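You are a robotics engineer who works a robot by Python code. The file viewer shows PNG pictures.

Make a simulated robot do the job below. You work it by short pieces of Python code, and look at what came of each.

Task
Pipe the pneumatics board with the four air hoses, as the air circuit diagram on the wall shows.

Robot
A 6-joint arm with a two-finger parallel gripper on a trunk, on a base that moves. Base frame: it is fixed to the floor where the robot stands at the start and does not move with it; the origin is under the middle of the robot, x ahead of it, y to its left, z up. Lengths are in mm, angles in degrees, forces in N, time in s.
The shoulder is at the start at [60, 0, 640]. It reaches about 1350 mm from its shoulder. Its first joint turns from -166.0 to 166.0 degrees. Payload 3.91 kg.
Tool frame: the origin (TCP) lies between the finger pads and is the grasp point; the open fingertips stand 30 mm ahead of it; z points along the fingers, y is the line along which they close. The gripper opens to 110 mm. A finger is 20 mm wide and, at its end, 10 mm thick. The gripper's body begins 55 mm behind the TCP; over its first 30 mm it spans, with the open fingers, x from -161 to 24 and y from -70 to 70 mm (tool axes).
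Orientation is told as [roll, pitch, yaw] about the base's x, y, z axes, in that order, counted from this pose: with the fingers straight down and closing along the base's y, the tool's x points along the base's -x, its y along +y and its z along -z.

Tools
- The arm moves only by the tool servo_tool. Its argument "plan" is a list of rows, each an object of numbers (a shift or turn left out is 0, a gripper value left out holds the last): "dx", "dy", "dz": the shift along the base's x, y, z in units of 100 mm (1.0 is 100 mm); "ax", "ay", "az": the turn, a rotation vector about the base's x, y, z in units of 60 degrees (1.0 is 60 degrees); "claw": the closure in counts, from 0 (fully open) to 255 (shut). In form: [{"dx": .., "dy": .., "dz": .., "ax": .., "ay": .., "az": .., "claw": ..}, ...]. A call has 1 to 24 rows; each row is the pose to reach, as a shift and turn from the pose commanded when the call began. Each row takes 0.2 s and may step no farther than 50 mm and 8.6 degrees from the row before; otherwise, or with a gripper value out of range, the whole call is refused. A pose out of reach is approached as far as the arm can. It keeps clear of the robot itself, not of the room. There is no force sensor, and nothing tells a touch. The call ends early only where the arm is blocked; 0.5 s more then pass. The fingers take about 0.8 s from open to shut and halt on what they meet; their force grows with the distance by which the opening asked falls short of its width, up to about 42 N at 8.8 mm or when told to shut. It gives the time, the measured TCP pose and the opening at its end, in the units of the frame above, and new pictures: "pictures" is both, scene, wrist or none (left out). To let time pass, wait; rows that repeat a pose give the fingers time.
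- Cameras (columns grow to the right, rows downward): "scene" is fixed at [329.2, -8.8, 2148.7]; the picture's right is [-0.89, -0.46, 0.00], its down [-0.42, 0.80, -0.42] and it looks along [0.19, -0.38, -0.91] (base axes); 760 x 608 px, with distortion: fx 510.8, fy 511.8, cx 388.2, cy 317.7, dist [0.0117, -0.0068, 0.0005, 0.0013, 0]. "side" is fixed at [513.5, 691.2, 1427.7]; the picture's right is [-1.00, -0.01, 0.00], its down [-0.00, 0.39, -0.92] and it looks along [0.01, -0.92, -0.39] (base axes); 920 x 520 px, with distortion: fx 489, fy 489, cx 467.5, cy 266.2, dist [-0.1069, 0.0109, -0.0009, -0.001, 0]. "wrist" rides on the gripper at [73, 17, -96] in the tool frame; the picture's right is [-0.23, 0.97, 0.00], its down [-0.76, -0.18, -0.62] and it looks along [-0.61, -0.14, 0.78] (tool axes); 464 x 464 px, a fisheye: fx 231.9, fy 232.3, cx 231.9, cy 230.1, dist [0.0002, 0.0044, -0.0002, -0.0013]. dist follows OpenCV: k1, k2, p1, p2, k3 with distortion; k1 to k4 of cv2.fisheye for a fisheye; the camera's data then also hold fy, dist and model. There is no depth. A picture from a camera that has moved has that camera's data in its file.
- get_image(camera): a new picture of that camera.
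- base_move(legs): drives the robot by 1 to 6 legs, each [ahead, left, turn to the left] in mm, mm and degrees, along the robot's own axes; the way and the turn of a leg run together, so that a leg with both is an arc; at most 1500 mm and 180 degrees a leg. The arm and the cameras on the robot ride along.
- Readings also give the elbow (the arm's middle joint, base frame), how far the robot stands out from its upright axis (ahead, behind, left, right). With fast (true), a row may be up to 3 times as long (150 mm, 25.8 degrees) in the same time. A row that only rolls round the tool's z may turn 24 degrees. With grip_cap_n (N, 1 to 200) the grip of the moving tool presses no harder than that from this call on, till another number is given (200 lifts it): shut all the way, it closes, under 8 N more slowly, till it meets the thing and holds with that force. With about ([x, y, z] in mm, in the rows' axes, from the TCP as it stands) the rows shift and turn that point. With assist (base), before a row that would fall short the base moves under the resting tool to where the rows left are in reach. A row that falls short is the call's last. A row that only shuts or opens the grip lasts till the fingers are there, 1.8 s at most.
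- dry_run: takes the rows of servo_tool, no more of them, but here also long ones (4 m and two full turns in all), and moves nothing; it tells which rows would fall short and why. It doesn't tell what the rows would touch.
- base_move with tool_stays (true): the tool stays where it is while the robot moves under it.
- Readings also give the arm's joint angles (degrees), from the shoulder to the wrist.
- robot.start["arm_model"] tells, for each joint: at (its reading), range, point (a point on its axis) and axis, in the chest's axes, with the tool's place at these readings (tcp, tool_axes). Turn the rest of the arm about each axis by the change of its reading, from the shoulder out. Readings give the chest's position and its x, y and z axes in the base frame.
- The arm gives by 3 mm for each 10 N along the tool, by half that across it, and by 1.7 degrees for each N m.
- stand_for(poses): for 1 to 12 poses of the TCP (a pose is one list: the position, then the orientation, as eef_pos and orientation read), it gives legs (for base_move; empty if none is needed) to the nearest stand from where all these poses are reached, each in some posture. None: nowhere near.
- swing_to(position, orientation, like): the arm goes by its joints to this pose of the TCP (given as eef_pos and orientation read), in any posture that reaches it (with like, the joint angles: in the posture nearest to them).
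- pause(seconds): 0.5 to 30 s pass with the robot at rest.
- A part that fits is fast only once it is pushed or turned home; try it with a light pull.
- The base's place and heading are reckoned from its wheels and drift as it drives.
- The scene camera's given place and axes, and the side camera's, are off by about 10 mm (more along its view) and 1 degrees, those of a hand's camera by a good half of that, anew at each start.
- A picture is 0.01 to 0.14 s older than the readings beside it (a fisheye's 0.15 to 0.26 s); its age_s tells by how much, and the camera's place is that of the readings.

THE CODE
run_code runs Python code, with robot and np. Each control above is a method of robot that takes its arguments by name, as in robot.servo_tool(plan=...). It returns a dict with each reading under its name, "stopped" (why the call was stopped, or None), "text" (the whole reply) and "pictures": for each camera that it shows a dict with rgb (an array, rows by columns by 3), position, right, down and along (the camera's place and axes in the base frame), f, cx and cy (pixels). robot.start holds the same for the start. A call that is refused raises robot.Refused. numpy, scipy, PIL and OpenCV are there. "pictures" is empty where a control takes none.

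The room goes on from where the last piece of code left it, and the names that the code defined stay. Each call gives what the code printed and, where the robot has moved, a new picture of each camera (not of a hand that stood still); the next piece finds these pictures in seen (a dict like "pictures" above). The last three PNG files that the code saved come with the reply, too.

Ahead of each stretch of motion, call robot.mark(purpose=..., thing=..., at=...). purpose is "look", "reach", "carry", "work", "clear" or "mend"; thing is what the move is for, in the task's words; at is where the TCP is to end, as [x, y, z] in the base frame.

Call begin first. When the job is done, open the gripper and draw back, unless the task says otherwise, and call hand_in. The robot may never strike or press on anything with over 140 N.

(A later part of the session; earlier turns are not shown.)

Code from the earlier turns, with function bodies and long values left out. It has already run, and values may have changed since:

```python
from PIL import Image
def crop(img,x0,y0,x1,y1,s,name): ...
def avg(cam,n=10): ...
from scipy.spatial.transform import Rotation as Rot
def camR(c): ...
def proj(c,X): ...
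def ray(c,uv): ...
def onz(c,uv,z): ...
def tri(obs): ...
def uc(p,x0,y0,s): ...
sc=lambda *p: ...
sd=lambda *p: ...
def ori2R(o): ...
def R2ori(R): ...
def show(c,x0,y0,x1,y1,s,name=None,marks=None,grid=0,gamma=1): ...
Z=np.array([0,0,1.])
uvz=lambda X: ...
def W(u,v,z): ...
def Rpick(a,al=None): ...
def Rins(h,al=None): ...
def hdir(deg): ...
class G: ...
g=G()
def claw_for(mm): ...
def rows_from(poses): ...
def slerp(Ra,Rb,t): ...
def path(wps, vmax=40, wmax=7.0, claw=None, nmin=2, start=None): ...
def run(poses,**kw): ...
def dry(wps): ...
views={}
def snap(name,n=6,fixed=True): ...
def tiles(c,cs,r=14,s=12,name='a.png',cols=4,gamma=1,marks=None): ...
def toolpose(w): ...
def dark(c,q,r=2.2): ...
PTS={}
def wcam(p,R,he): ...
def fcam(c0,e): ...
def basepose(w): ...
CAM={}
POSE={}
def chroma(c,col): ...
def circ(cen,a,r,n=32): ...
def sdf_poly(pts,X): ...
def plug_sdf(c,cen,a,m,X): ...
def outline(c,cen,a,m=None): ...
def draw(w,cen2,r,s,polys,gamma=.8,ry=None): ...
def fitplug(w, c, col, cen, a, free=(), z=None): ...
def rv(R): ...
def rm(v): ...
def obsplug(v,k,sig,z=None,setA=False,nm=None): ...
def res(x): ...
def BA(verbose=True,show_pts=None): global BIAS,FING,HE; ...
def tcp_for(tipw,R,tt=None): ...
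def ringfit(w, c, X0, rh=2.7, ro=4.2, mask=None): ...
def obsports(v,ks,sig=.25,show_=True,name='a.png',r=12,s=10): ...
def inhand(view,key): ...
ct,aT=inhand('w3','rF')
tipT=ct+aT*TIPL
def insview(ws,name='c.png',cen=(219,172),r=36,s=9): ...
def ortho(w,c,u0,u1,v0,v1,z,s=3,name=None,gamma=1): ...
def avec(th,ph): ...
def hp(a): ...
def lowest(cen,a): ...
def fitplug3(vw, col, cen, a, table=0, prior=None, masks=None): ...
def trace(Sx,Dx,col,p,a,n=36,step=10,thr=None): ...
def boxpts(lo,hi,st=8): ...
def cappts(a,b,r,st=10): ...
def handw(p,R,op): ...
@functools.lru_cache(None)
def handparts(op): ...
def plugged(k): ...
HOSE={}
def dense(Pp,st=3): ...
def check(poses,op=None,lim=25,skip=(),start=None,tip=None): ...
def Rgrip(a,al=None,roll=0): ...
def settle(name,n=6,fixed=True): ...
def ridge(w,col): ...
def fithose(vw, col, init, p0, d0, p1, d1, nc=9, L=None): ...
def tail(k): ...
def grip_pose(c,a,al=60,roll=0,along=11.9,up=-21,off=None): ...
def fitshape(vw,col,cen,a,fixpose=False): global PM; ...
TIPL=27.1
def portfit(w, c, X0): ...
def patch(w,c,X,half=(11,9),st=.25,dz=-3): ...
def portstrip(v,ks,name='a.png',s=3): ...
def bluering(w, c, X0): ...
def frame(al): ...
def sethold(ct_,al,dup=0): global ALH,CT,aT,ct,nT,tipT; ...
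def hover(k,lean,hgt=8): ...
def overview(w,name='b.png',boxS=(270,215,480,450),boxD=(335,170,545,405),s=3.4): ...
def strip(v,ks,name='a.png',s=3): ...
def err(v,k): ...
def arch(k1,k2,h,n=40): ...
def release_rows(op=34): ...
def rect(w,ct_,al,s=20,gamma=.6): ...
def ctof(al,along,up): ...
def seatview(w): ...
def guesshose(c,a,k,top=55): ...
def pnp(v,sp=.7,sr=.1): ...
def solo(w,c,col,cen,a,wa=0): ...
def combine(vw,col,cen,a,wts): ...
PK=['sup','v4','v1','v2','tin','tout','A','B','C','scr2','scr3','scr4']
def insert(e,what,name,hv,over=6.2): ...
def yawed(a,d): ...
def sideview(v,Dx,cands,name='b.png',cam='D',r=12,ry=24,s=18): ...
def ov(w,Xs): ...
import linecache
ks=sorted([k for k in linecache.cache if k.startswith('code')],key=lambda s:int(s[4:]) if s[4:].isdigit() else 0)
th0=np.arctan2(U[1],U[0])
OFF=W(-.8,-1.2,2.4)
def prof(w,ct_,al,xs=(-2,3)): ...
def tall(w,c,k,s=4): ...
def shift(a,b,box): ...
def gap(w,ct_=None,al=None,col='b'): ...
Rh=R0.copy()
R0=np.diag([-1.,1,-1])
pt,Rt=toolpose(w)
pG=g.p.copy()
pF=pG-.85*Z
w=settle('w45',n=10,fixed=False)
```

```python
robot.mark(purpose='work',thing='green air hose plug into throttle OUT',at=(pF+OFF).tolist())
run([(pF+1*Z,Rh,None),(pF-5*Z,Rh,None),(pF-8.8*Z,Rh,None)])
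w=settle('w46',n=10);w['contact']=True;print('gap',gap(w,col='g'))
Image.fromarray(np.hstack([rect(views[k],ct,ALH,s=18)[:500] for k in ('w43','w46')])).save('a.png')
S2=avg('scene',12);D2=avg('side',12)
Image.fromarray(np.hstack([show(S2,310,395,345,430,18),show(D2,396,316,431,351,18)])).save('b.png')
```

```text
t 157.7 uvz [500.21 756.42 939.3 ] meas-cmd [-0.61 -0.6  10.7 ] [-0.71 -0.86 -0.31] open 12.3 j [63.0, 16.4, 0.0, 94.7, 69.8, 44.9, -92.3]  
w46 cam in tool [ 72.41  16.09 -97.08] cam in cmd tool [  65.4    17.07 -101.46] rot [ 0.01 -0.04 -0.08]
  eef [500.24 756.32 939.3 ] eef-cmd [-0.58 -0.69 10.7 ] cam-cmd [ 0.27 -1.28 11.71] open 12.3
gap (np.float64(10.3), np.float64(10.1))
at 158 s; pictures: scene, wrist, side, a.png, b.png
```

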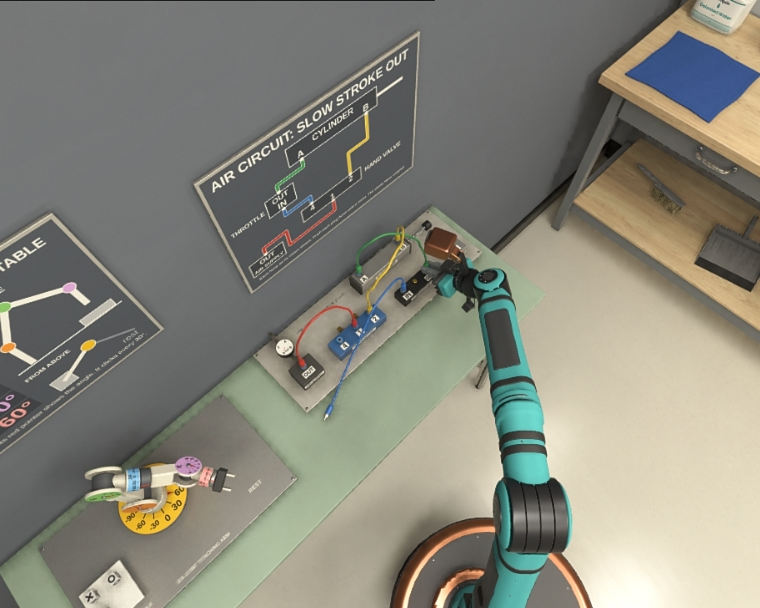

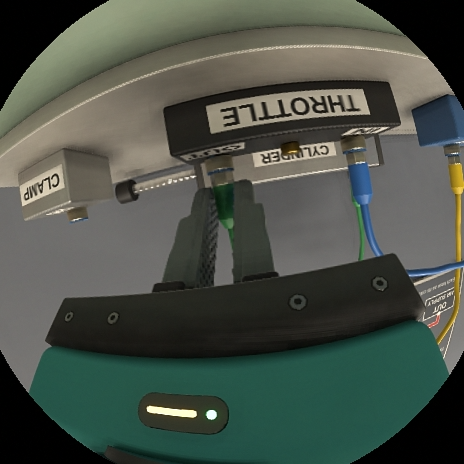

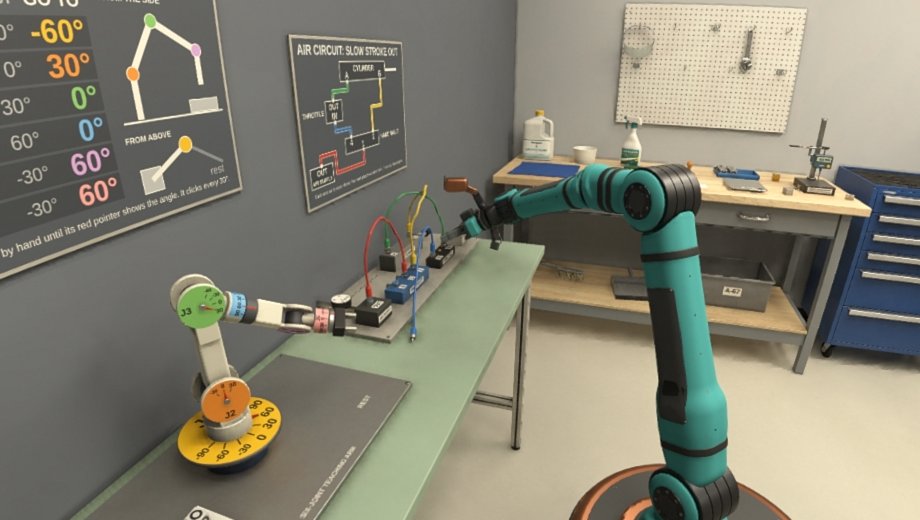

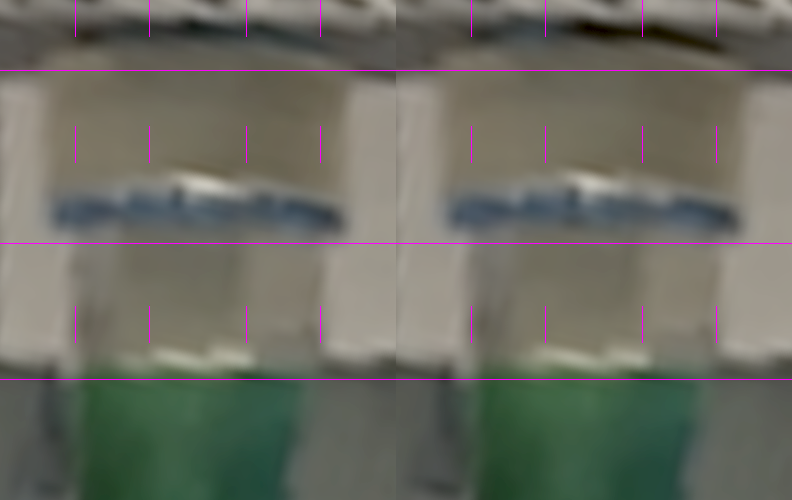

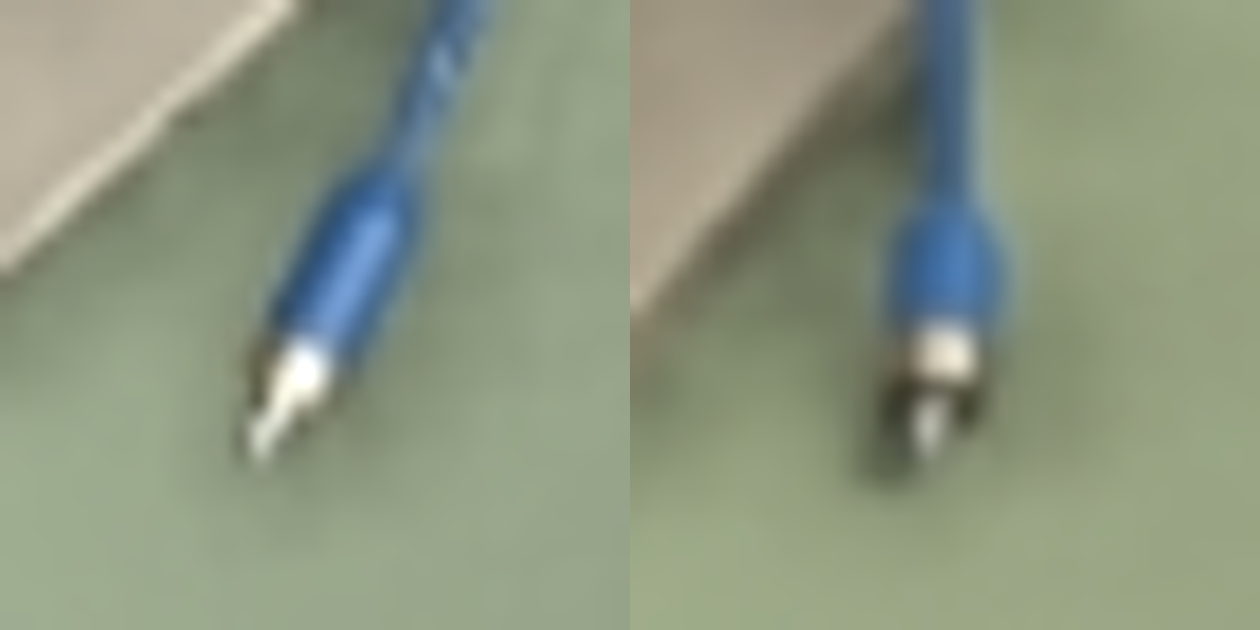

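```python
tp,r1=tri([(CAM['S'],uc((258,455),310,395,18)),(CAM['D'],uc((298,445),396,316,18))]);tl,r2=tri([(CAM['S'],uc((398,170),310,395,18)),(CAM['D'],uc((322,198),396,316,18))])
a=(tp-tl)/np.linalg.norm(tp-tl);print(uvz(tp),uvz(tl),hp(a),np.linalg.norm(tp-tl),r1,r2)
c0=(tp-a*TIPL+tl+a*17.2)/2;print(uvz(c0),lowest(c0,a))
cN,aN=fitplug3([(S2,CAM['S'],1),(D2,CAM['D'],1)],'b',c0,a,table=1,prior=lambda c,aa:np.array([(-aa[2]-np.sin(np.radians(11)))*60]))
Image.fromarray(np.hstack([draw(w_,proj(CAM[k],cN)[0],r,s,outline(CAM[k],cN,aN)) for w_,k,r,s in((S2,'S',15,16),(D2,'D',15,16))])).save('a.png')
init=np.array([tail('tin'),tail('tin')+W(-10,-3,45),W(340,772,1000),W(250,755,960),W(150,720,908),cN-aN*17])
HOSE['blue']=fithose([(S2,CAM['S']),(D2,CAM['D'])],'b',init,tail('tin'),Z,cN-aN*17,-aN,L=433,nc=6)
print(np.array([uvz(x) for x in HOSE['blue'][::6]]).round())
ov(dict(S=S2,D=D2),[HOSE['blue']])
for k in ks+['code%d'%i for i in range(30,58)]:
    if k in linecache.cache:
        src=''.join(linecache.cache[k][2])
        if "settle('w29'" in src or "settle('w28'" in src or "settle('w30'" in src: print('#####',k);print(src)
```

```text
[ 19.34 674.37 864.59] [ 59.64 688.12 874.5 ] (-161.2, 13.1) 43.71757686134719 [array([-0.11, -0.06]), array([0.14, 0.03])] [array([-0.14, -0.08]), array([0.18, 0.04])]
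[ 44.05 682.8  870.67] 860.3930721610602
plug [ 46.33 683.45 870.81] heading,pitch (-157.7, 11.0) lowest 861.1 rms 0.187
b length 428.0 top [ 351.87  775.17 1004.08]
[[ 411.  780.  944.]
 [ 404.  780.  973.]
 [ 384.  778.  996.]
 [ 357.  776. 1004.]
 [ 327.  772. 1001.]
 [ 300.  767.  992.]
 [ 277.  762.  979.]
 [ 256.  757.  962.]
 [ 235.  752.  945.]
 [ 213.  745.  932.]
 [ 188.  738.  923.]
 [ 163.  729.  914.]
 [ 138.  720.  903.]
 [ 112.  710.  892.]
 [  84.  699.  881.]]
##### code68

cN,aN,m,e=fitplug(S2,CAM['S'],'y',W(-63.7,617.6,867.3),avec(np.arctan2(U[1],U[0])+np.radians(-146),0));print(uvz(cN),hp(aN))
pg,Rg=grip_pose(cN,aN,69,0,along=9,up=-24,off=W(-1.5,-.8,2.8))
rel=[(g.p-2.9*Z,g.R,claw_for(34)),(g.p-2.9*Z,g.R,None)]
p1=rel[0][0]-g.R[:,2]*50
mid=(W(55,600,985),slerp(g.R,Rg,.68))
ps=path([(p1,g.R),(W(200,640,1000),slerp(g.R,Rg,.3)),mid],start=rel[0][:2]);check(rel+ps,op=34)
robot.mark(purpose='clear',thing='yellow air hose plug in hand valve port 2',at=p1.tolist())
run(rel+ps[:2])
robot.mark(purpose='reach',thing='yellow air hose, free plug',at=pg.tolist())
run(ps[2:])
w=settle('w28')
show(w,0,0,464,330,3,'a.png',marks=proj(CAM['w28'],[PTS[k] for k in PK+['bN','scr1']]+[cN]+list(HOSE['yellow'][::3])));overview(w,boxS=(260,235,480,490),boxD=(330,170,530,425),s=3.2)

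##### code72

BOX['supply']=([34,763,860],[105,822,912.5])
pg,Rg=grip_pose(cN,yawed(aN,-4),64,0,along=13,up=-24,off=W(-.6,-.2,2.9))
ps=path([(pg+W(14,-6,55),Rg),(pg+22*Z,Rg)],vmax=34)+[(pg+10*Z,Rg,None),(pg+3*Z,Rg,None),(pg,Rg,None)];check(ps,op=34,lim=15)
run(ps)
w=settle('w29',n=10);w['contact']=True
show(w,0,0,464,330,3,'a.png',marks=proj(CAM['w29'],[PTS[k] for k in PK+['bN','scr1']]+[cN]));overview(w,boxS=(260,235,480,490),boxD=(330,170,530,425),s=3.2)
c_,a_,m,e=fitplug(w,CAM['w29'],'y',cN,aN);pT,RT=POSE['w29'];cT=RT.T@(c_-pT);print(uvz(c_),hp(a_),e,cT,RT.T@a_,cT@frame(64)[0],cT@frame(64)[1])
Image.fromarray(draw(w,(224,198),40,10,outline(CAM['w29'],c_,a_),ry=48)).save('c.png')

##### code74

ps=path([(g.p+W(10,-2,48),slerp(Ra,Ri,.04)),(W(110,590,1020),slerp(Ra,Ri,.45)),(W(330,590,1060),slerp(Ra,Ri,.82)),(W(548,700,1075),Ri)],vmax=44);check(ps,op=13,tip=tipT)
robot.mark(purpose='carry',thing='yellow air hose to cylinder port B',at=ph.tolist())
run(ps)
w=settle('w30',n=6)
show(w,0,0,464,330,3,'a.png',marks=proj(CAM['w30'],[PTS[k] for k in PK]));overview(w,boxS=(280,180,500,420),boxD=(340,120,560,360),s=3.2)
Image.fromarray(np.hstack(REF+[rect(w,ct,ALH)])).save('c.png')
at 158 s; pictures: a.png, b.png
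```

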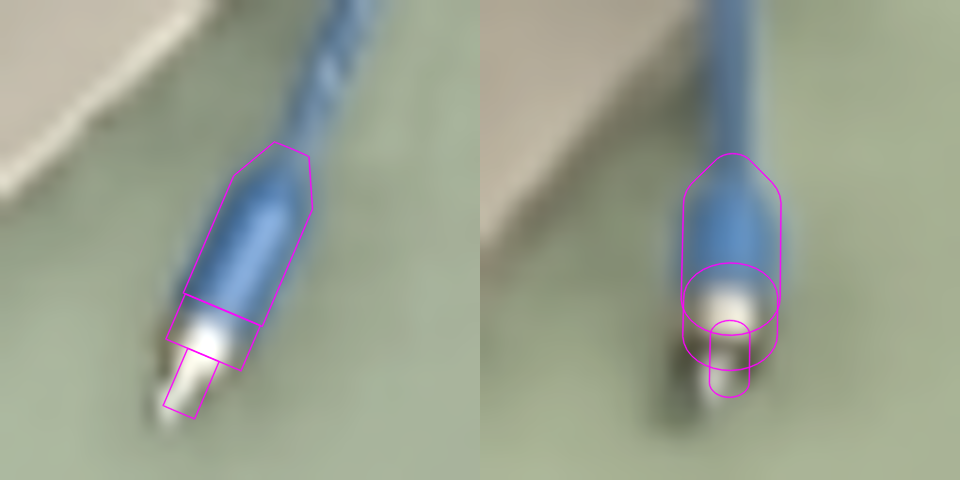

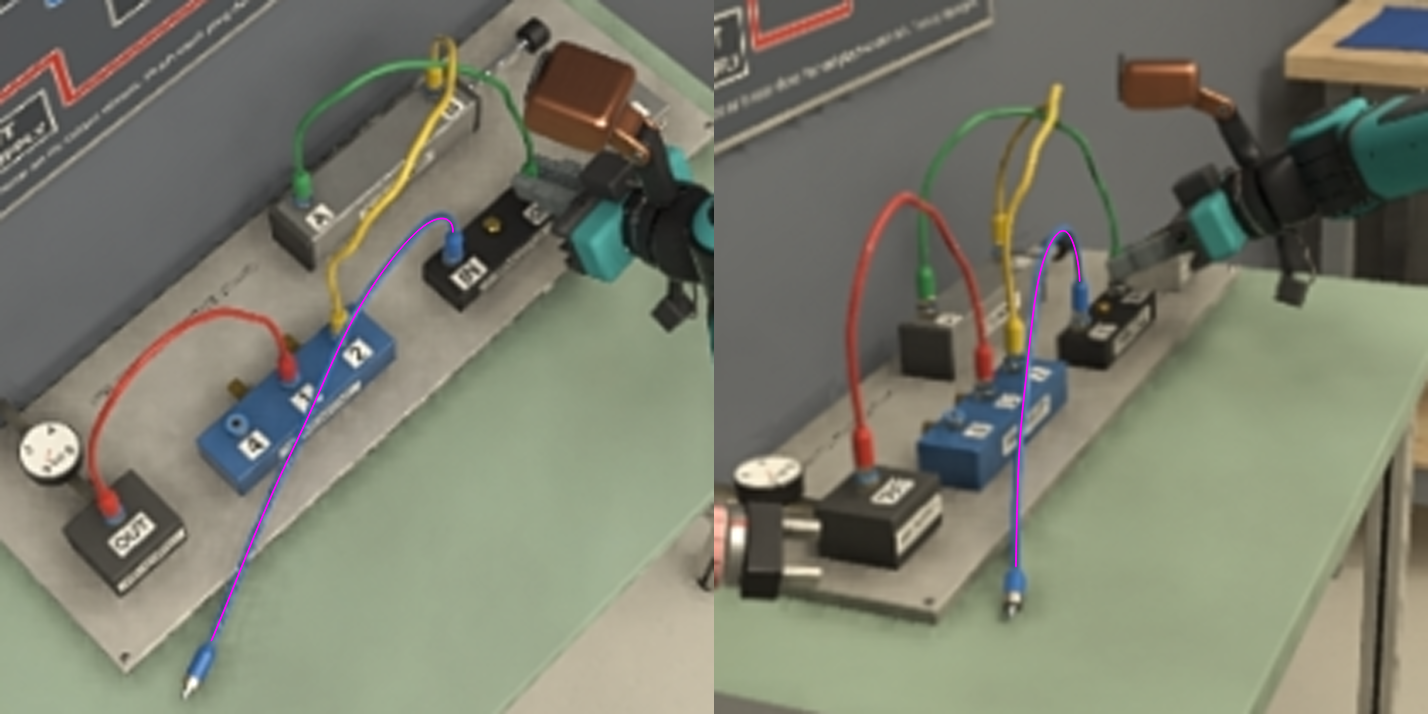

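```python
aN=avec(th0+np.radians(-159.5),np.radians(12));cN=W(45,683,870.6)
for al in (66,70,74,78):
    for roll in (0,-8,8):
        pg,Rg=grip_pose(cN,aN,al,roll,along=8,up=-21,off=W(-.6,-.4,2.7));print(al,roll,end=' ');check([(pg,Rg)],op=34,start=(pg+25*Z,Rg),lim=26)
hb=HOSE.pop('blue')
for al in (70,74,78):
  for lean in (-12,-5,2):
    R_=Rins(hdir(lean),np.radians(al));p_=PTS['v4']-R_@ctof(al,8+17.5,-21)-OFF;print(al,lean,end=' ');check([(p_,R_)],op=32,start=(p_+20*Z,R_),skip=['p_v4'],lim=30)
HOSE['blue']=hb
```

```text
66 0 rows 1 near: [((1.2, 0), ('finger', 'table')), ((5.5, 0), ('orange', 'blue')), ((8.6, 0), ('finger', 'board')), ((16.5, 0), ('orange', 'p_v4')), ((16.6, 0), ('finger', 'blue')), ((20.7, 0), ('orange', 'valve'))]
66 -8 rows 1 near: [((-2.4, 0), ('finger', 'table')), ((5.9, 0), ('orange', 'blue')), ((8.3, 0), ('finger', 'board')), ((16.7, 0), ('finger', 'blue')), ((23.3, 0), ('orange', 'p_v4')), ((24.1, 0), ('orange', 'valve'))]
66 8 rows 1 near: [((-2.4, 0), ('finger', 'table')), ((5.8, 0), ('orange', 'blue')), ((8.2, 0), ('finger', 'board')), ((10.2, 0), ('orange', 'p_v4')), ((14.1, 0), ('orange', 'valve')), ((16.6, 0), ('finger', 'blue')), ((20.8, 0), ('body', 'supply'))]
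70 0 rows 1 near: [((1.5, 0), ('finger', 'table')), ((8.1, 0), ('finger', 'board')), ((15.7, 0), ('orange', 'blue')), ((16.2, 0), ('finger', 'blue'))]
70 -8 rows 1 near: [((-2.1, 0), ('finger', 'table')), ((7.5, 0), ('finger', 'board')), ((16.0, 0), ('orange', 'blue')), ((16.2, 0), ('finger', 'blue'))]
70 8 rows 1 near: [((-2.1, 0), ('finger', 'table')), ((7.9, 0), ('finger', 'board')), ((15.5, 0), ('finger', 'blue')), ((15.6, 0), ('orange', 'blue')), ((20.7, 0), ('orange', 'p_v4')), ((23.2, 0), ('body', 'supply')), ((23.5, 0), ('orange', 'valve'))]
74 0 rows 1 near: [((2.0, 0), ('finger', 'table')), ((7.5, 0), ('finger', 'board')), ((15.6, 0), ('finger', 'blue')), ((25.6, 0), ('orange', 'blue'))]
74 -8 rows 1 near: [((-1.6, 0), ('finger', 'table')), ((6.8, 0), ('finger', 'board')), ((15.3, 0), ('finger', 'blue')), ((25.9, 0), ('orange', 'blue'))]
74 8 rows 1 near: [((-1.6, 0), ('finger', 'table')), ((7.5, 0), ('finger', 'board')), ((14.4, 0), ('finger', 'blue')), ((25.4, 0), ('body', 'supply')), ((25.5, 0), ('orange', 'blue'))]
78 0 rows 1 near: [((2.6, 0), ('finger', 'table')), ((6.9, 0), ('finger', 'board')), ((15.1, 0), ('finger', 'blue'))]
78 -8 rows 1 near: [((-1.0, 0), ('finger', 'table')), ((6.1, 0), ('finger', 'board')), ((14.5, 0), ('finger', 'blue'))]
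78 8 rows 1 near: [((-1.0, 0), ('finger', 'table')), ((7.2, 0), ('finger', 'board')), ((13.6, 0), ('finger', 'blue'))]
70 -12 rows 1 near: [((16.2, 0), ('finger', 'valve')), ((19.7, 0), ('finger', 'plug_v1')), ((21.7, 0), ('finger', 'p_v1')), ((25.2, 0), ('finger', 'red')), ((27.9, 0), ('cam', 'table'))]
70 -5 rows 1 near: [((16.2, 0), ('finger', 'valve')), ((17.1, 0), ('finger', 'plug_v1')), ((21.6, 0), ('finger', 'p_v1')), ((23.1, 0), ('finger', 'red')), ((27.9, 0), ('cam', 'table'))]
70 2 rows 1 near: [((15.5, 0), ('finger', 'plug_v1')), ((16.2, 0), ('finger', 'valve')), ((20.7, 0), ('finger', 'p_v1')), ((20.8, 0), ('finger', 'red')), ((27.9, 0), ('cam', 'table'))]
74 -12 rows 1 near: [((18.0, 0), ('finger', 'valve')), ((18.5, 0), ('cam', 'table')), ((20.0, 0), ('finger', 'plug_v1')), ((22.0, 0), ('finger', 'p_v1')), ((25.2, 0), ('finger', 'red'))]
74 -5 rows 1 near: [((17.2, 0), ('finger', 'plug_v1')), ((18.0, 0), ('finger', 'valve')), ((18.5, 0), ('cam', 'table')), ((22.2, 0), ('finger', 'p_v1')), ((23.3, 0), ('finger', 'red'))]
74 2 rows 1 near: [((15.5, 0), ('finger', 'plug_v1')), ((18.0, 0), ('finger', 'valve')), ((18.5, 0), ('cam', 'table')), ((20.7, 0), ('finger', 'p_v1')), ((20.9, 0), ('finger', 'red'))]
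78 -12 rows 1 near: [((9.5, 0), ('cam', 'table')), ((19.8, 0), ('finger', 'valve')), ((20.2, 0), ('finger', 'plug_v1')), ((22.6, 0), ('finger', 'p_v1')), ((25.2, 0), ('finger', 'red'))]
78 -5 rows 1 near: [((9.5, 0), ('cam', 'table')), ((17.4, 0), ('finger', 'plug_v1')), ((19.8, 0), ('finger', 'valve')), ((22.9, 0), ('finger', 'p_v1')), ((23.5, 0), ('finger', 'red'))]
78 2 rows 1 near: [((9.5, 0), ('cam', 'table')), ((15.5, 0), ('finger', 'plug_v1')), ((19.8, 0), ('finger', 'valve')), ((20.9, 0), ('finger', 'p_v1')), ((21.0, 0), ('finger', 'red'))]
at 158 s; pictures: none, as the robot has not moved
```

```python
pg,Rg=grip_pose(cN,aN,72,0,along=8,up=-21,off=W(-1,-.6,2.5));print(uvz(pg),np.degrees(Rot.from_matrix(Rg@Rh.T).magnitude()))
rel=[(pF-3*Z,Rh,None),(pF-.5*Z,Rh,None),(pF-.5*Z,Rh,claw_for(32)),(pF-.5*Z,Rh,None)]
p1=rel[-1][0]-Rh[:,2]*50
mid=(W(125,635,985),slerp(Rh,Rg,.55))
ps=path([(p1,Rh),(W(420,655,995),slerp(Rh,Rg,.06)),(W(260,630,1000),slerp(Rh,Rg,.28)),mid],start=rel[-1][:2],vmax=42);check(rel+ps,op=32,lim=30)
print([uvz(p).round().tolist() for p,_,_ in ps])
c=wcam(mid[0]+OFF,mid[1],HE);d=cN-c['position'];print(proj(c,cN),np.linalg.norm(d),uvz(d/np.linalg.norm(d)),np.degrees(np.arccos(d@aN/np.linalg.norm(d))))
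ps2=path([(pg+W(10,-8,55),slerp(mid[1],Rg,.9)),(pg+22*Z,Rg)],vmax=34,start=mid);check(ps2,op=32,start=mid,lim=30)
dry([(p,R) for p,R,_ in ps[::2]+ps2[::2]])
```

```text
[ 49.24 684.81 890.3 ] 95.55863025748376
rows 17 near: [((6.9, 0), ('finger', 'p_tout')), ((8.1, 4), ('finger', 'plug_tout')), ((8.4, 0), ('finger', 'throttle')), ((14.4, 4), ('finger', 'green'))]
[[503.0, 738.0, 948.0], [501.0, 704.0, 968.0], [474.0, 679.0, 983.0], [439.0, 662.0, 992.0], [401.0, 650.0, 996.0], [362.0, 641.0, 998.0], [323.0, 635.0, 999.0], [283.0, 631.0, 1000.0], [244.0, 630.0, 1000.0], [208.0, 630.0, 997.0], [173.0, 631.0, 993.0], [140.0, 633.0, 988.0], [125.0, 635.0, 985.0]]
[[290.18  75.14]] 217.48398545055602 [-0.05  0.57 -0.82] 88.74205951518175
rows 8 near: [((17.8, 7), ('finger', 'blue')), ((18.2, 7), ('finger', 'board')), ((23.9, 7), ('finger', 'table')), ((27.1, 4), ('orange', 'red'))]
every row is in reach
at 158 s; pictures: scene, wrist, side
```

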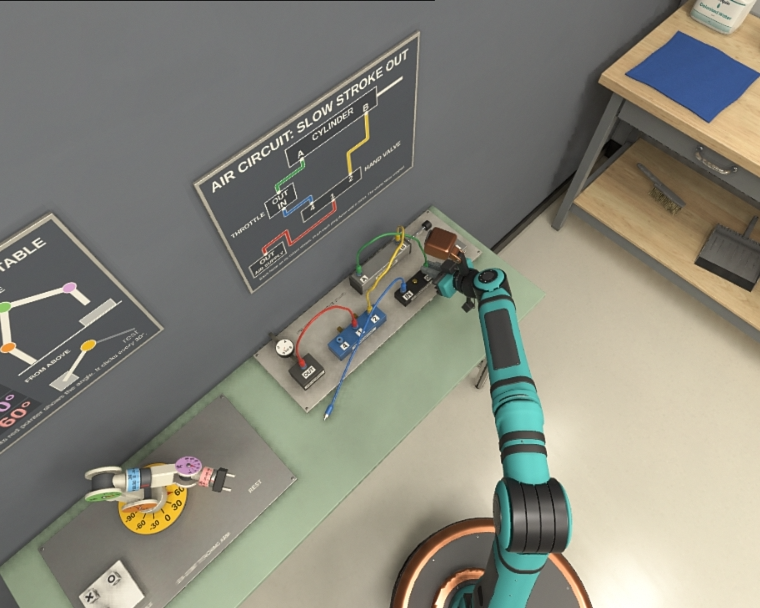

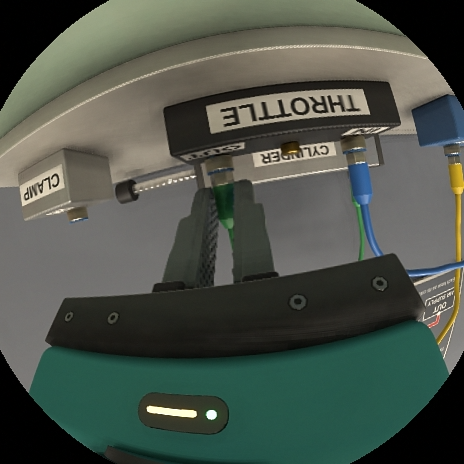

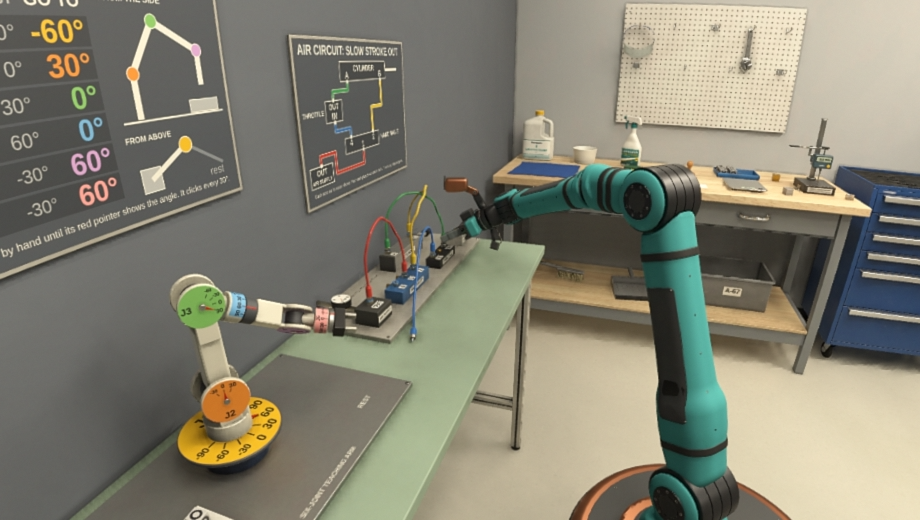

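```python
robot.mark(purpose='clear',thing='green air hose plug in throttle OUT',at=p1.tolist())
run(rel+ps[:2])
robot.mark(purpose='reach',thing='blue air hose, free plug',at=pg.tolist())
run(ps[2:])
w=settle('w47',n=10)
show(w,0,0,464,330,3,'a.png',marks=proj(CAM['w47'],[PTS[k] for k in PK+['scr1']]+[cN]+list(HOSE['blue'][::3])));overview(w)
```

```text
t 160.3 uvz [501.85 704.2  970.2 ] meas-cmd [0.72 0.38 2.48] [ 0.1   0.03 -0.03] open 32.2 j [66.1, 12.4, 0.0, 96.4, 66.1, 48.8, -89.2]  
t 163.1 uvz [124.33 634.95 988.7 ] meas-cmd [-0.67 -0.05  3.7 ] [-0.04  0.18  0.04] open 32.2 j [31.6, -8.5, 0.0, 109.4, 0.8, 53.3, 24.4]  
w47 cam in tool [ 73.05  16.65 -94.73] cam in cmd tool [ 71.54  17.82 -98.36] rot [-0.02 -0.02  0.01]
  eef [124.49 635.11 988.8 ] eef-cmd [-0.51  0.11  3.8 ] cam-cmd [-0.26  0.51  2.61] open 32.2
at 164 s; pictures: scene, wrist, side, a.png, b.png
```

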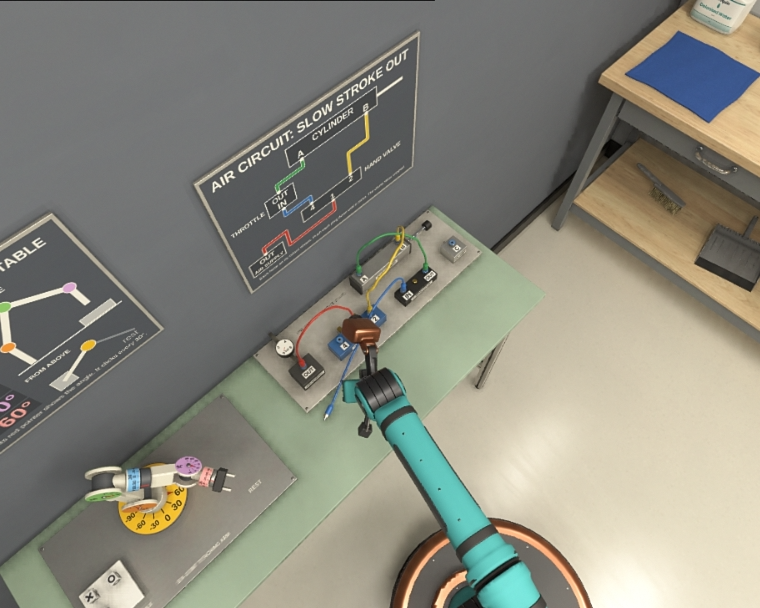

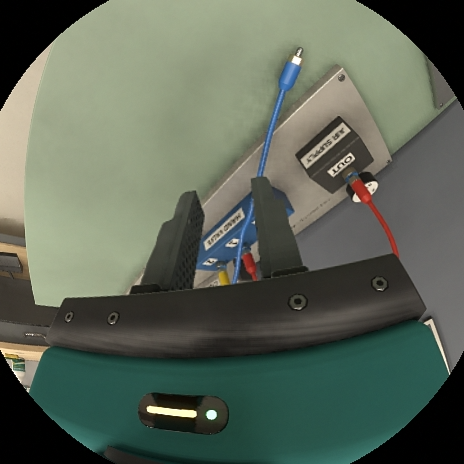

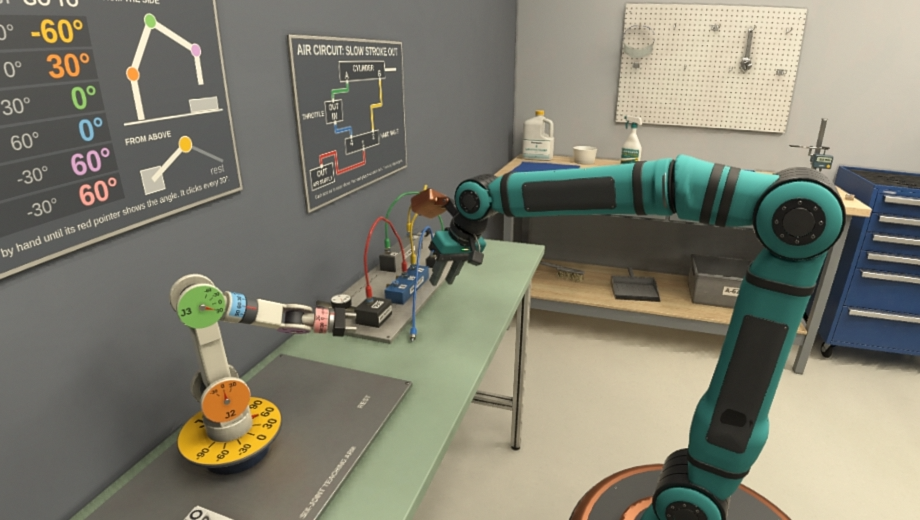

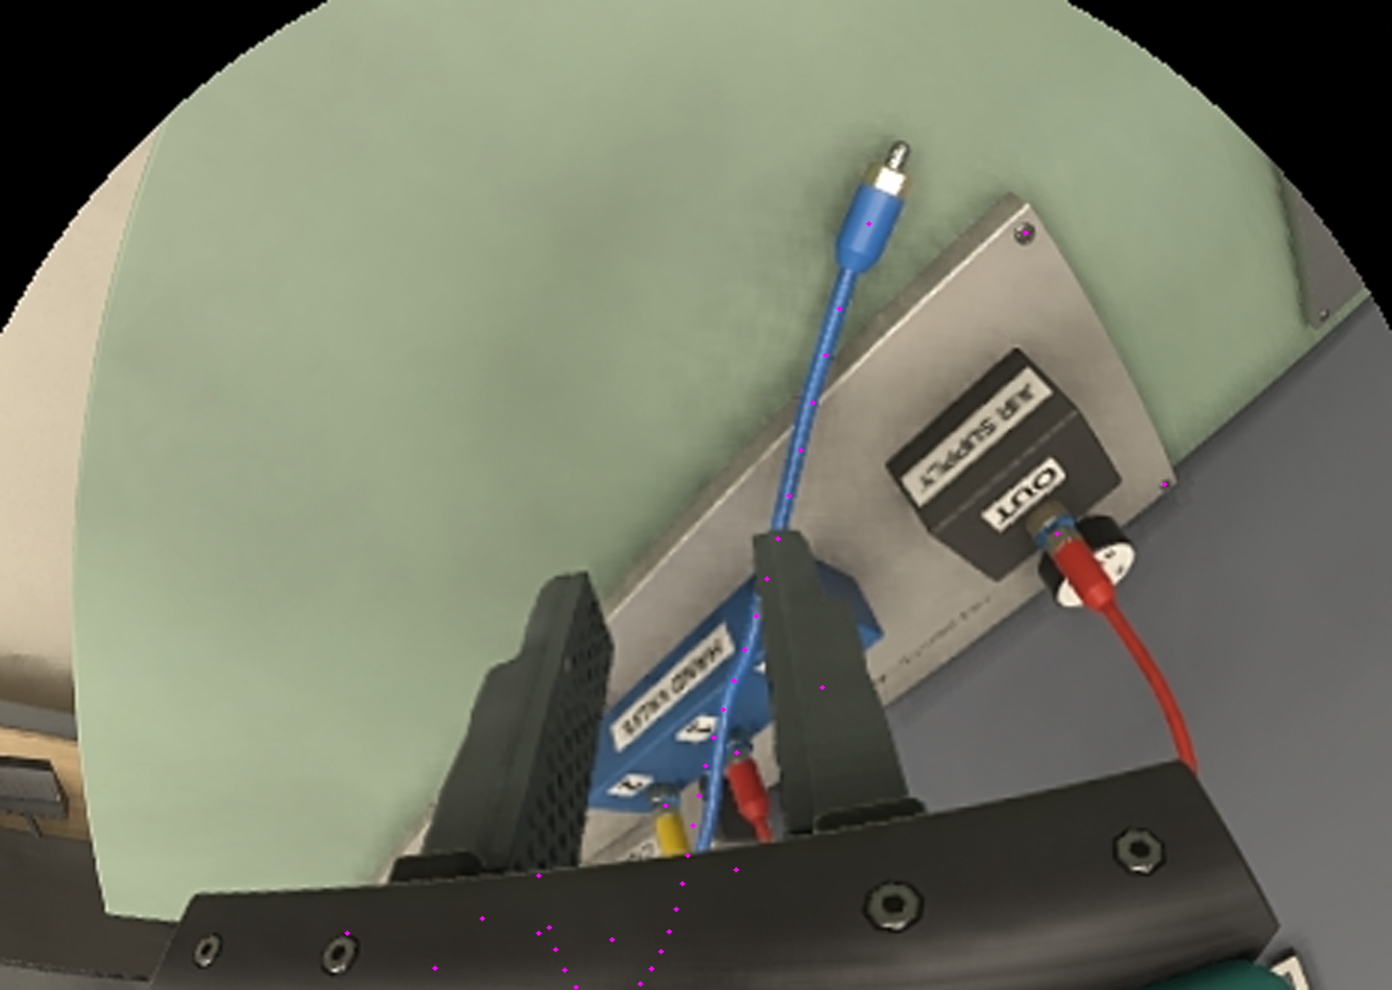

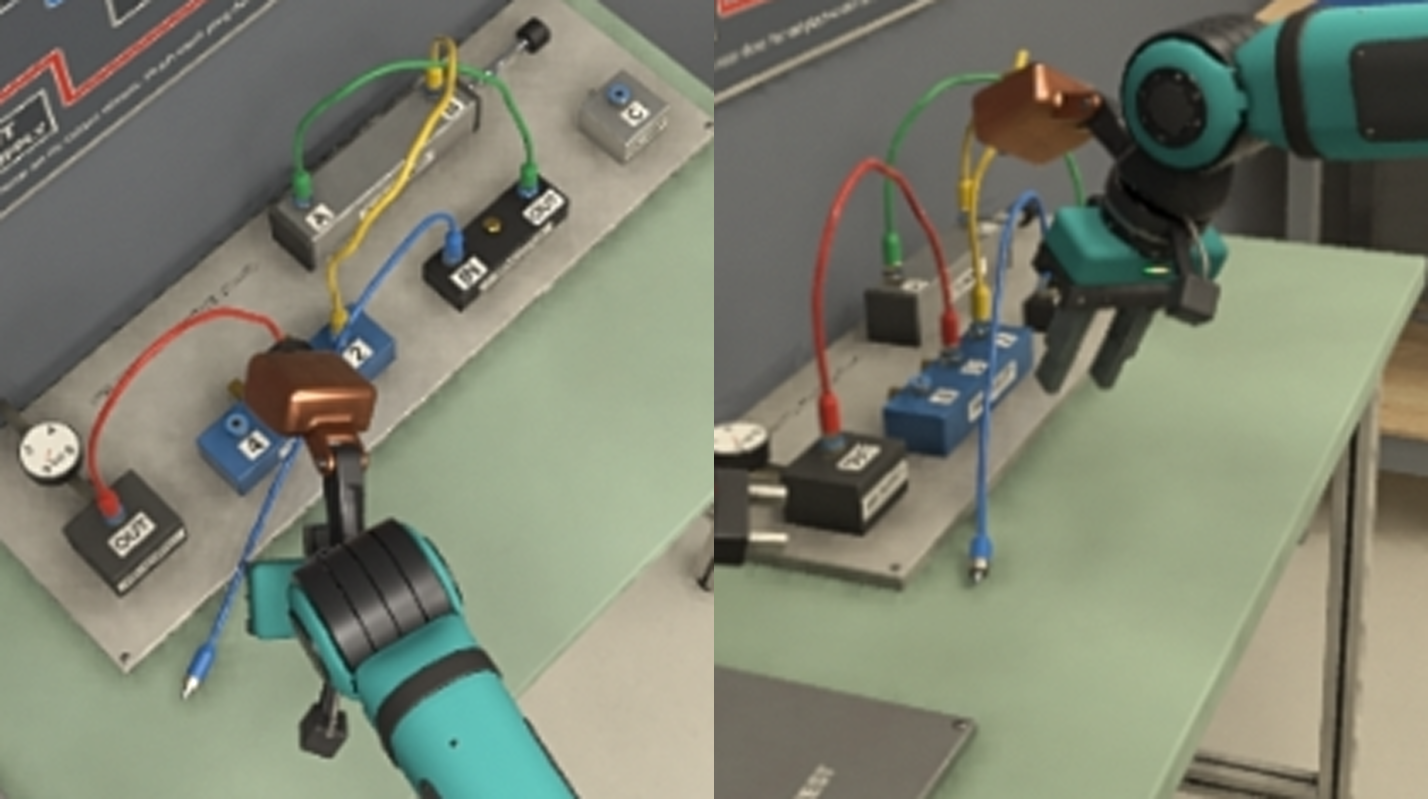

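```python
w=views['w47']
c1,a1=fitplug3([(w,CAM['w47'],1),(S2,CAM['S'],.5)],'b',cN,aN,table=1)
c2,a2=fitplug3([(w,CAM['w47'],1),(S2,CAM['S'],.5)],'b',cN,aN,table=0,prior=lambda c,aa:np.array([(-aa[2]-np.sin(np.radians(12)))*30]))
Image.fromarray(np.hstack([draw(w,(290,73),24,12,outline(CAM['w47'],c_,a_),ry=32) for c_,a_ in ((c1,a1),(c2,a2))]+[draw(w,(290,73),24,12,[],ry=32)[:,:420]])).save('a.png')
```

```text
plug [ 44.98 683.02 870.49] heading,pitch (-162.0, 12.2) lowest 860.4 rms 0.104
plug [ 45.   682.71 870.93] heading,pitch (-161.8, 11.9) lowest 861.0 rms 0.103
at 164 s; pictures: a.png
```

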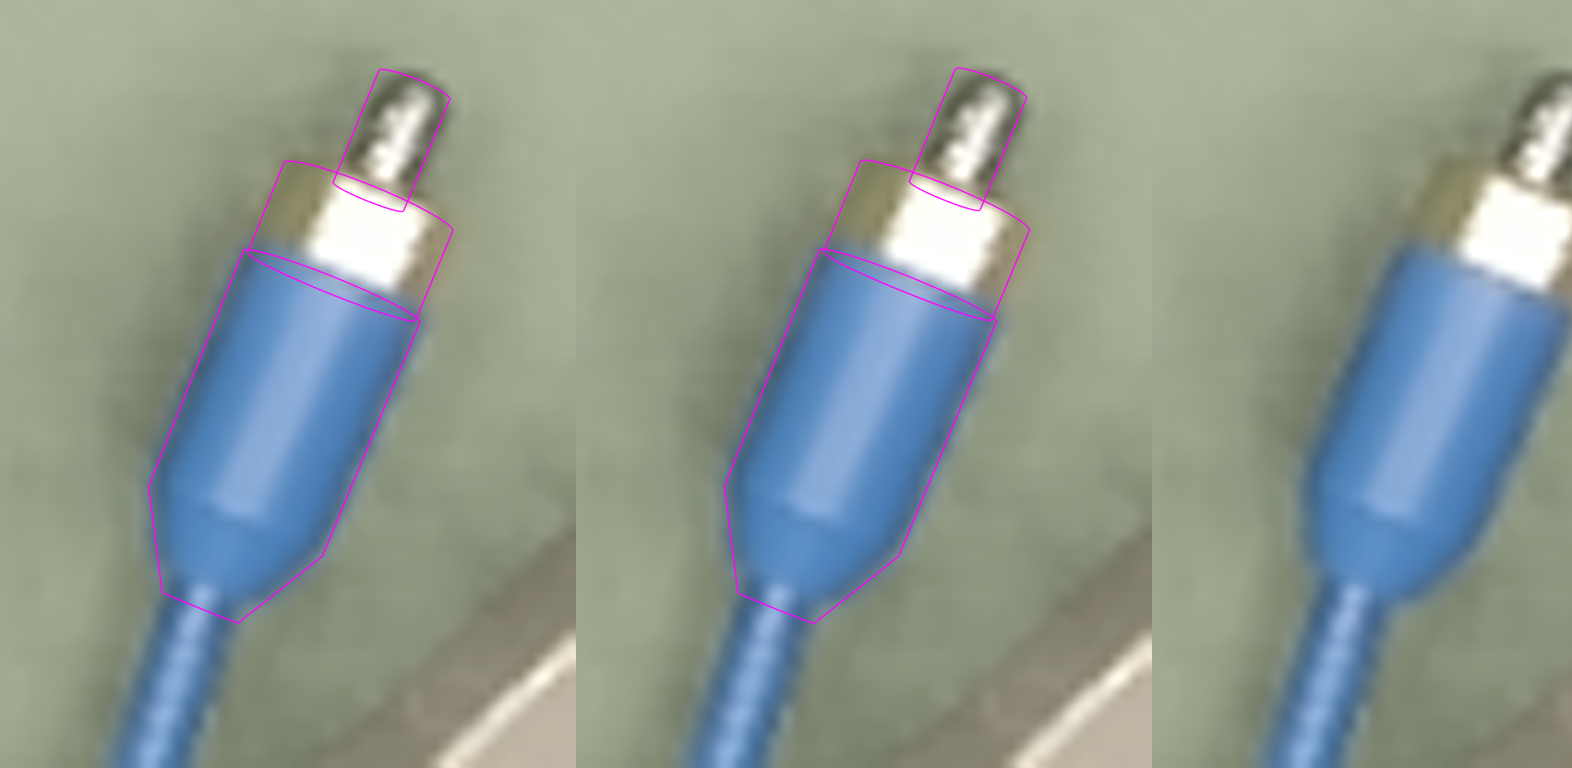

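```python
cN,aN=c1,a1
pg,Rg=grip_pose(cN,aN,72,0,along=8,up=-21.3,off=W(-1,-.6,2.6));print(uvz(pg))
ps=path([(pg+W(12,-8,58),slerp(g.R,Rg,.9)),(pg+22*Z,Rg)],vmax=34)+[(pg+10*Z,Rg,None),(pg+3*Z,Rg,None),(pg,Rg,None)];check(ps,op=32,lim=25)
robot.mark(purpose='reach',thing='blue air hose, free plug',at=pg.tolist())
run(ps)
w=settle('w48',n=10);w['contact']=True
overview(w)
c3,a3=fitplug3([(w,CAM['w48'],1),(views['w47'],CAM['w47'],1)],'b',cN,aN,table=1)
pT,RT=POSE['w48'];cT=RT.T@(c3-pT);aa=RT.T@a3;al_=np.degrees(np.arctan2(aa[0],aa[2]));print(cT,aa,al_,cT@frame(al_)[0],cT@frame(al_)[1])
Image.fromarray(draw(w,(224,200),40,10,outline(CAM['w48'],c3,a3),ry=48)).save('c.png')
```

```text
[ 49.12 684.64 890.4 ]
rows 11 near: [((2.0, 10), ('finger', 'table')), ((8.7, 10), ('finger', 'board')), ((14.2, 10), ('finger', 'blue')), ((21.4, 10), ('orange', 'blue'))]
t 166.2 uvz [ 49.01 683.8  893.8 ] meas-cmd [-0.12 -0.84  3.4 ] [0.15 0.   0.08] open 32.2 j [25.4, 5.2, 0.0, 102.9, 5.5, 74.3, 62.5]  
w48 cam in tool [ 71.65  16.91 -94.71] cam in cmd tool [ 72.02  15.8  -98.18] rot [-0.13  0.23 -0.04]
  eef [ 49.13 683.74 893.7 ] eef-cmd [ 0.01 -0.9   3.3 ] cam-cmd [ 1.67 -0.56  2.19] open 32.2
plug [ 45.75 683.79 869.81] heading,pitch (-160.5, 12.0) lowest 859.8 rms 0.14
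[ 1.03  1.1  23.95] [ 0.95 -0.02  0.31] 72.1644048305806 8.320721419816847 -22.482644311642353
at 167 s; pictures: scene, wrist, side, b.png, c.png
```

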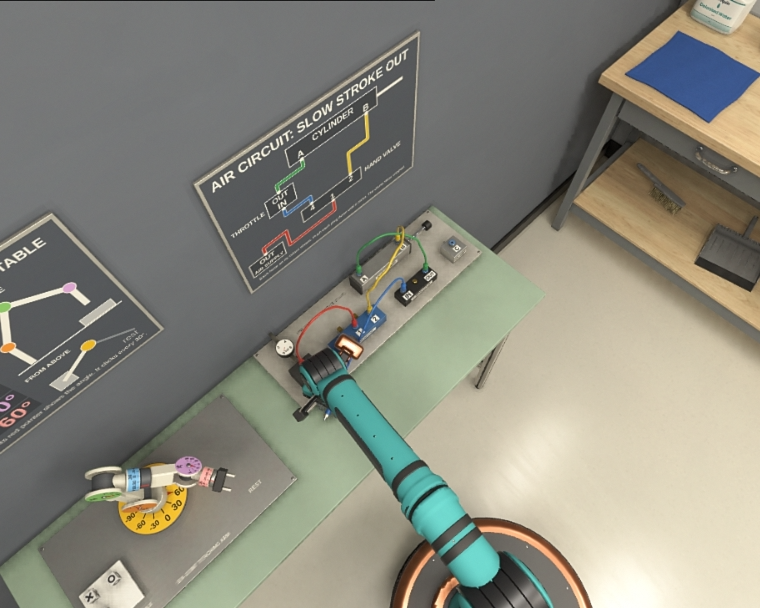

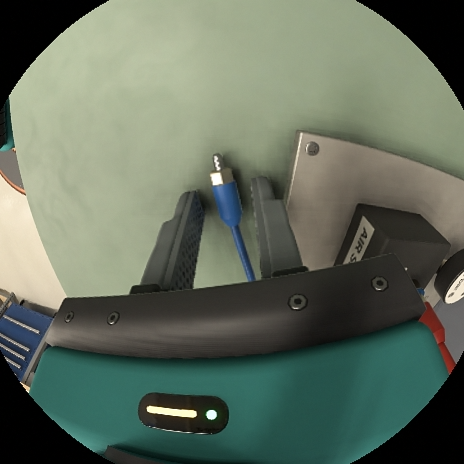

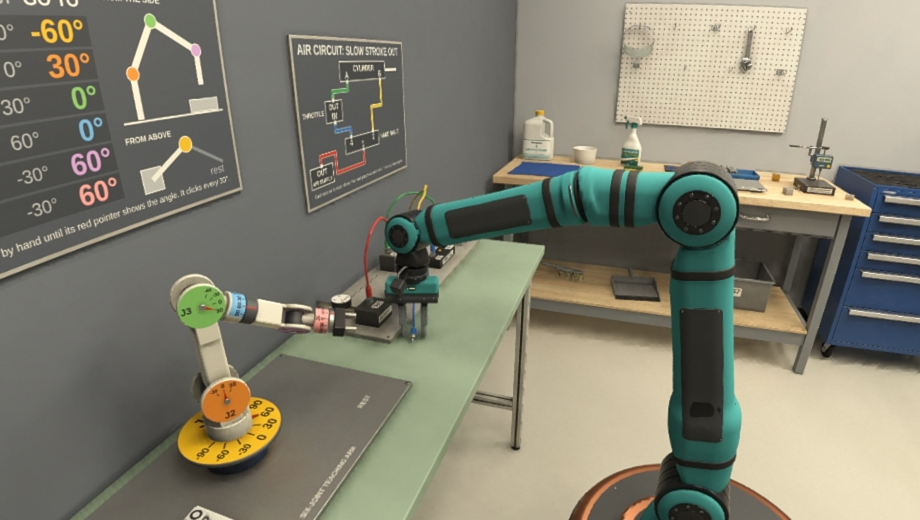

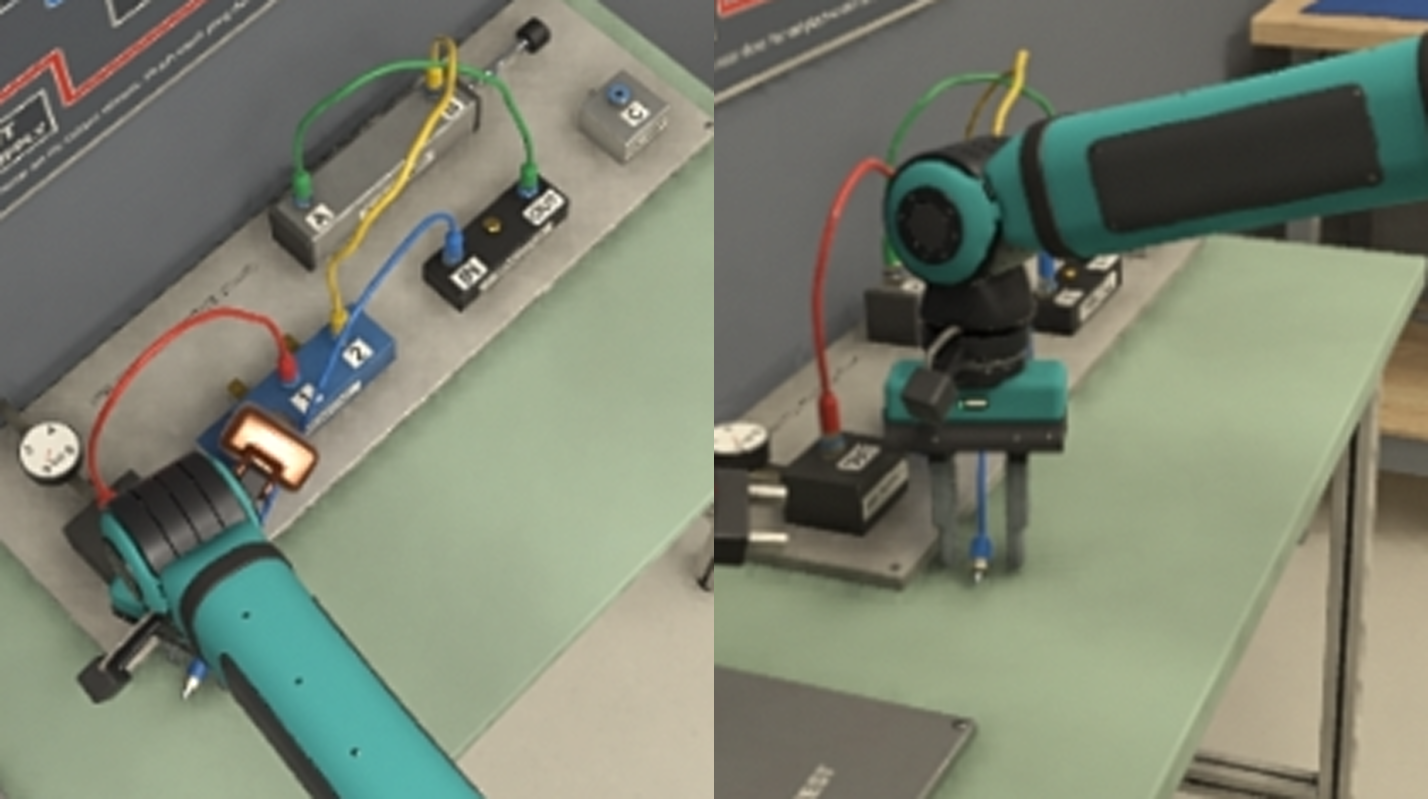

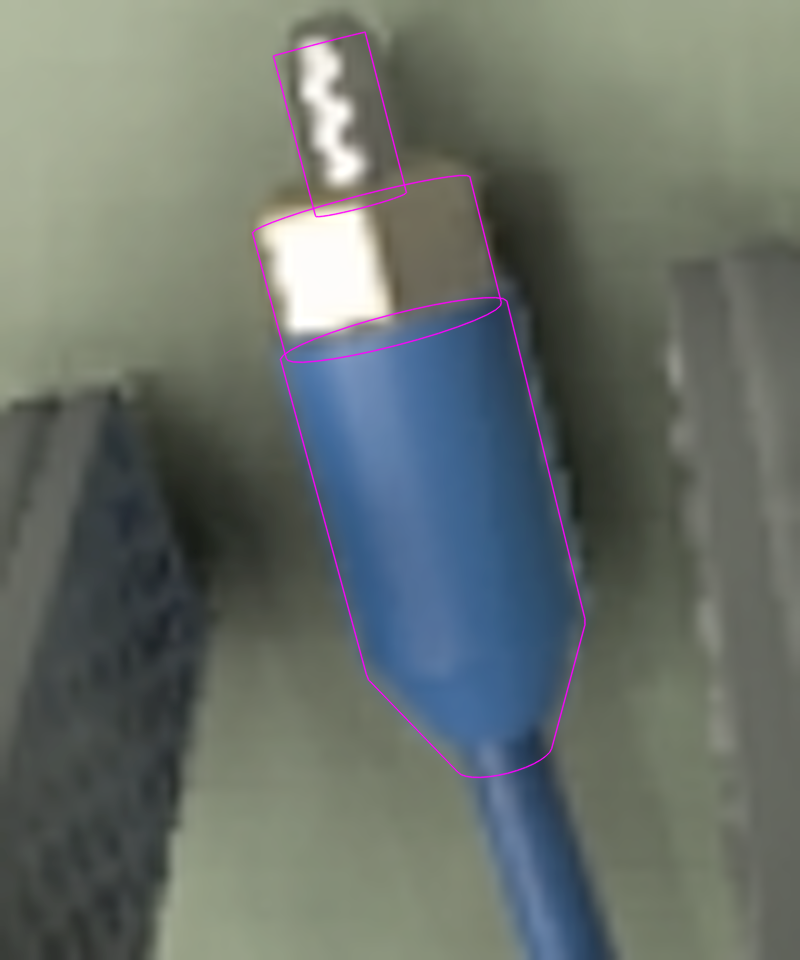

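```python
sethold(ctof(72,9.2,-22.0),72.0);OFF=W(-.6,-.9,2.6)
Ra=g.R.copy();hb=HOSE.pop('blue',None)
ph,Ri=hover('v4',-6);print(np.degrees(Rot.from_matrix(Ri@Ra.T).magnitude()),uvz(ph))
ps=path([(g.p+W(8,-12,42),slerp(Ra,Ri,.05)),(W(115,655,990),slerp(Ra,Ri,.5)),(W(168,700,1000),slerp(Ra,Ri,.92)),(ph+W(-2,-24,22),Ri),(ph,Ri)]);check(ps,op=13,tip=tipT,lim=40)
print([uvz(p).round().tolist() for p,_,_ in ps])
dry([(p,R) for p,R,_ in ps[::2]]+[(ph-25*Z,Ri)])
```

```text
hold: along 9.2 up -22.0 alpha 72.0
98.48605209956254 [183.38 769.61 958.96]
rows 17 near: [((8.8, 16), ('tip', 'p_v4')), ((9.0, 0), ('finger', 'table')), ((10.4, 0), ('tip', 'table')), ((18.2, 16), ('tip', 'valve')), ((19.6, 0), ('finger', 'board')), ((26.4, 16), ('finger', 'p_v4')), ((28.7, 16), ('finger', 'plug_v1')), ((33.0, 16), ('finger', 'red')), ((35.7, 16), ('finger', 'valve')), ((36.7, 2), ('orange', 'red'))]
[[52.0, 679.0, 911.0], [61.0, 670.0, 941.0], [71.0, 665.0, 957.0], [80.0, 661.0, 968.0], [89.0, 659.0, 976.0], [97.0, 657.0, 982.0], [106.0, 655.0, 986.0], [114.0, 655.0, 990.0], [123.0, 656.0, 992.0], [132.0, 660.0, 995.0], [141.0, 666.0, 997.0], [150.0, 675.0, 999.0], [158.0, 686.0, 1000.0], [167.0, 698.0, 1000.0], [177.0, 725.0, 992.0], [183.0, 758.0, 972.0], [183.0, 770.0, 959.0]]
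every row is in reach
at 167 s; pictures: scene, wrist, side
```

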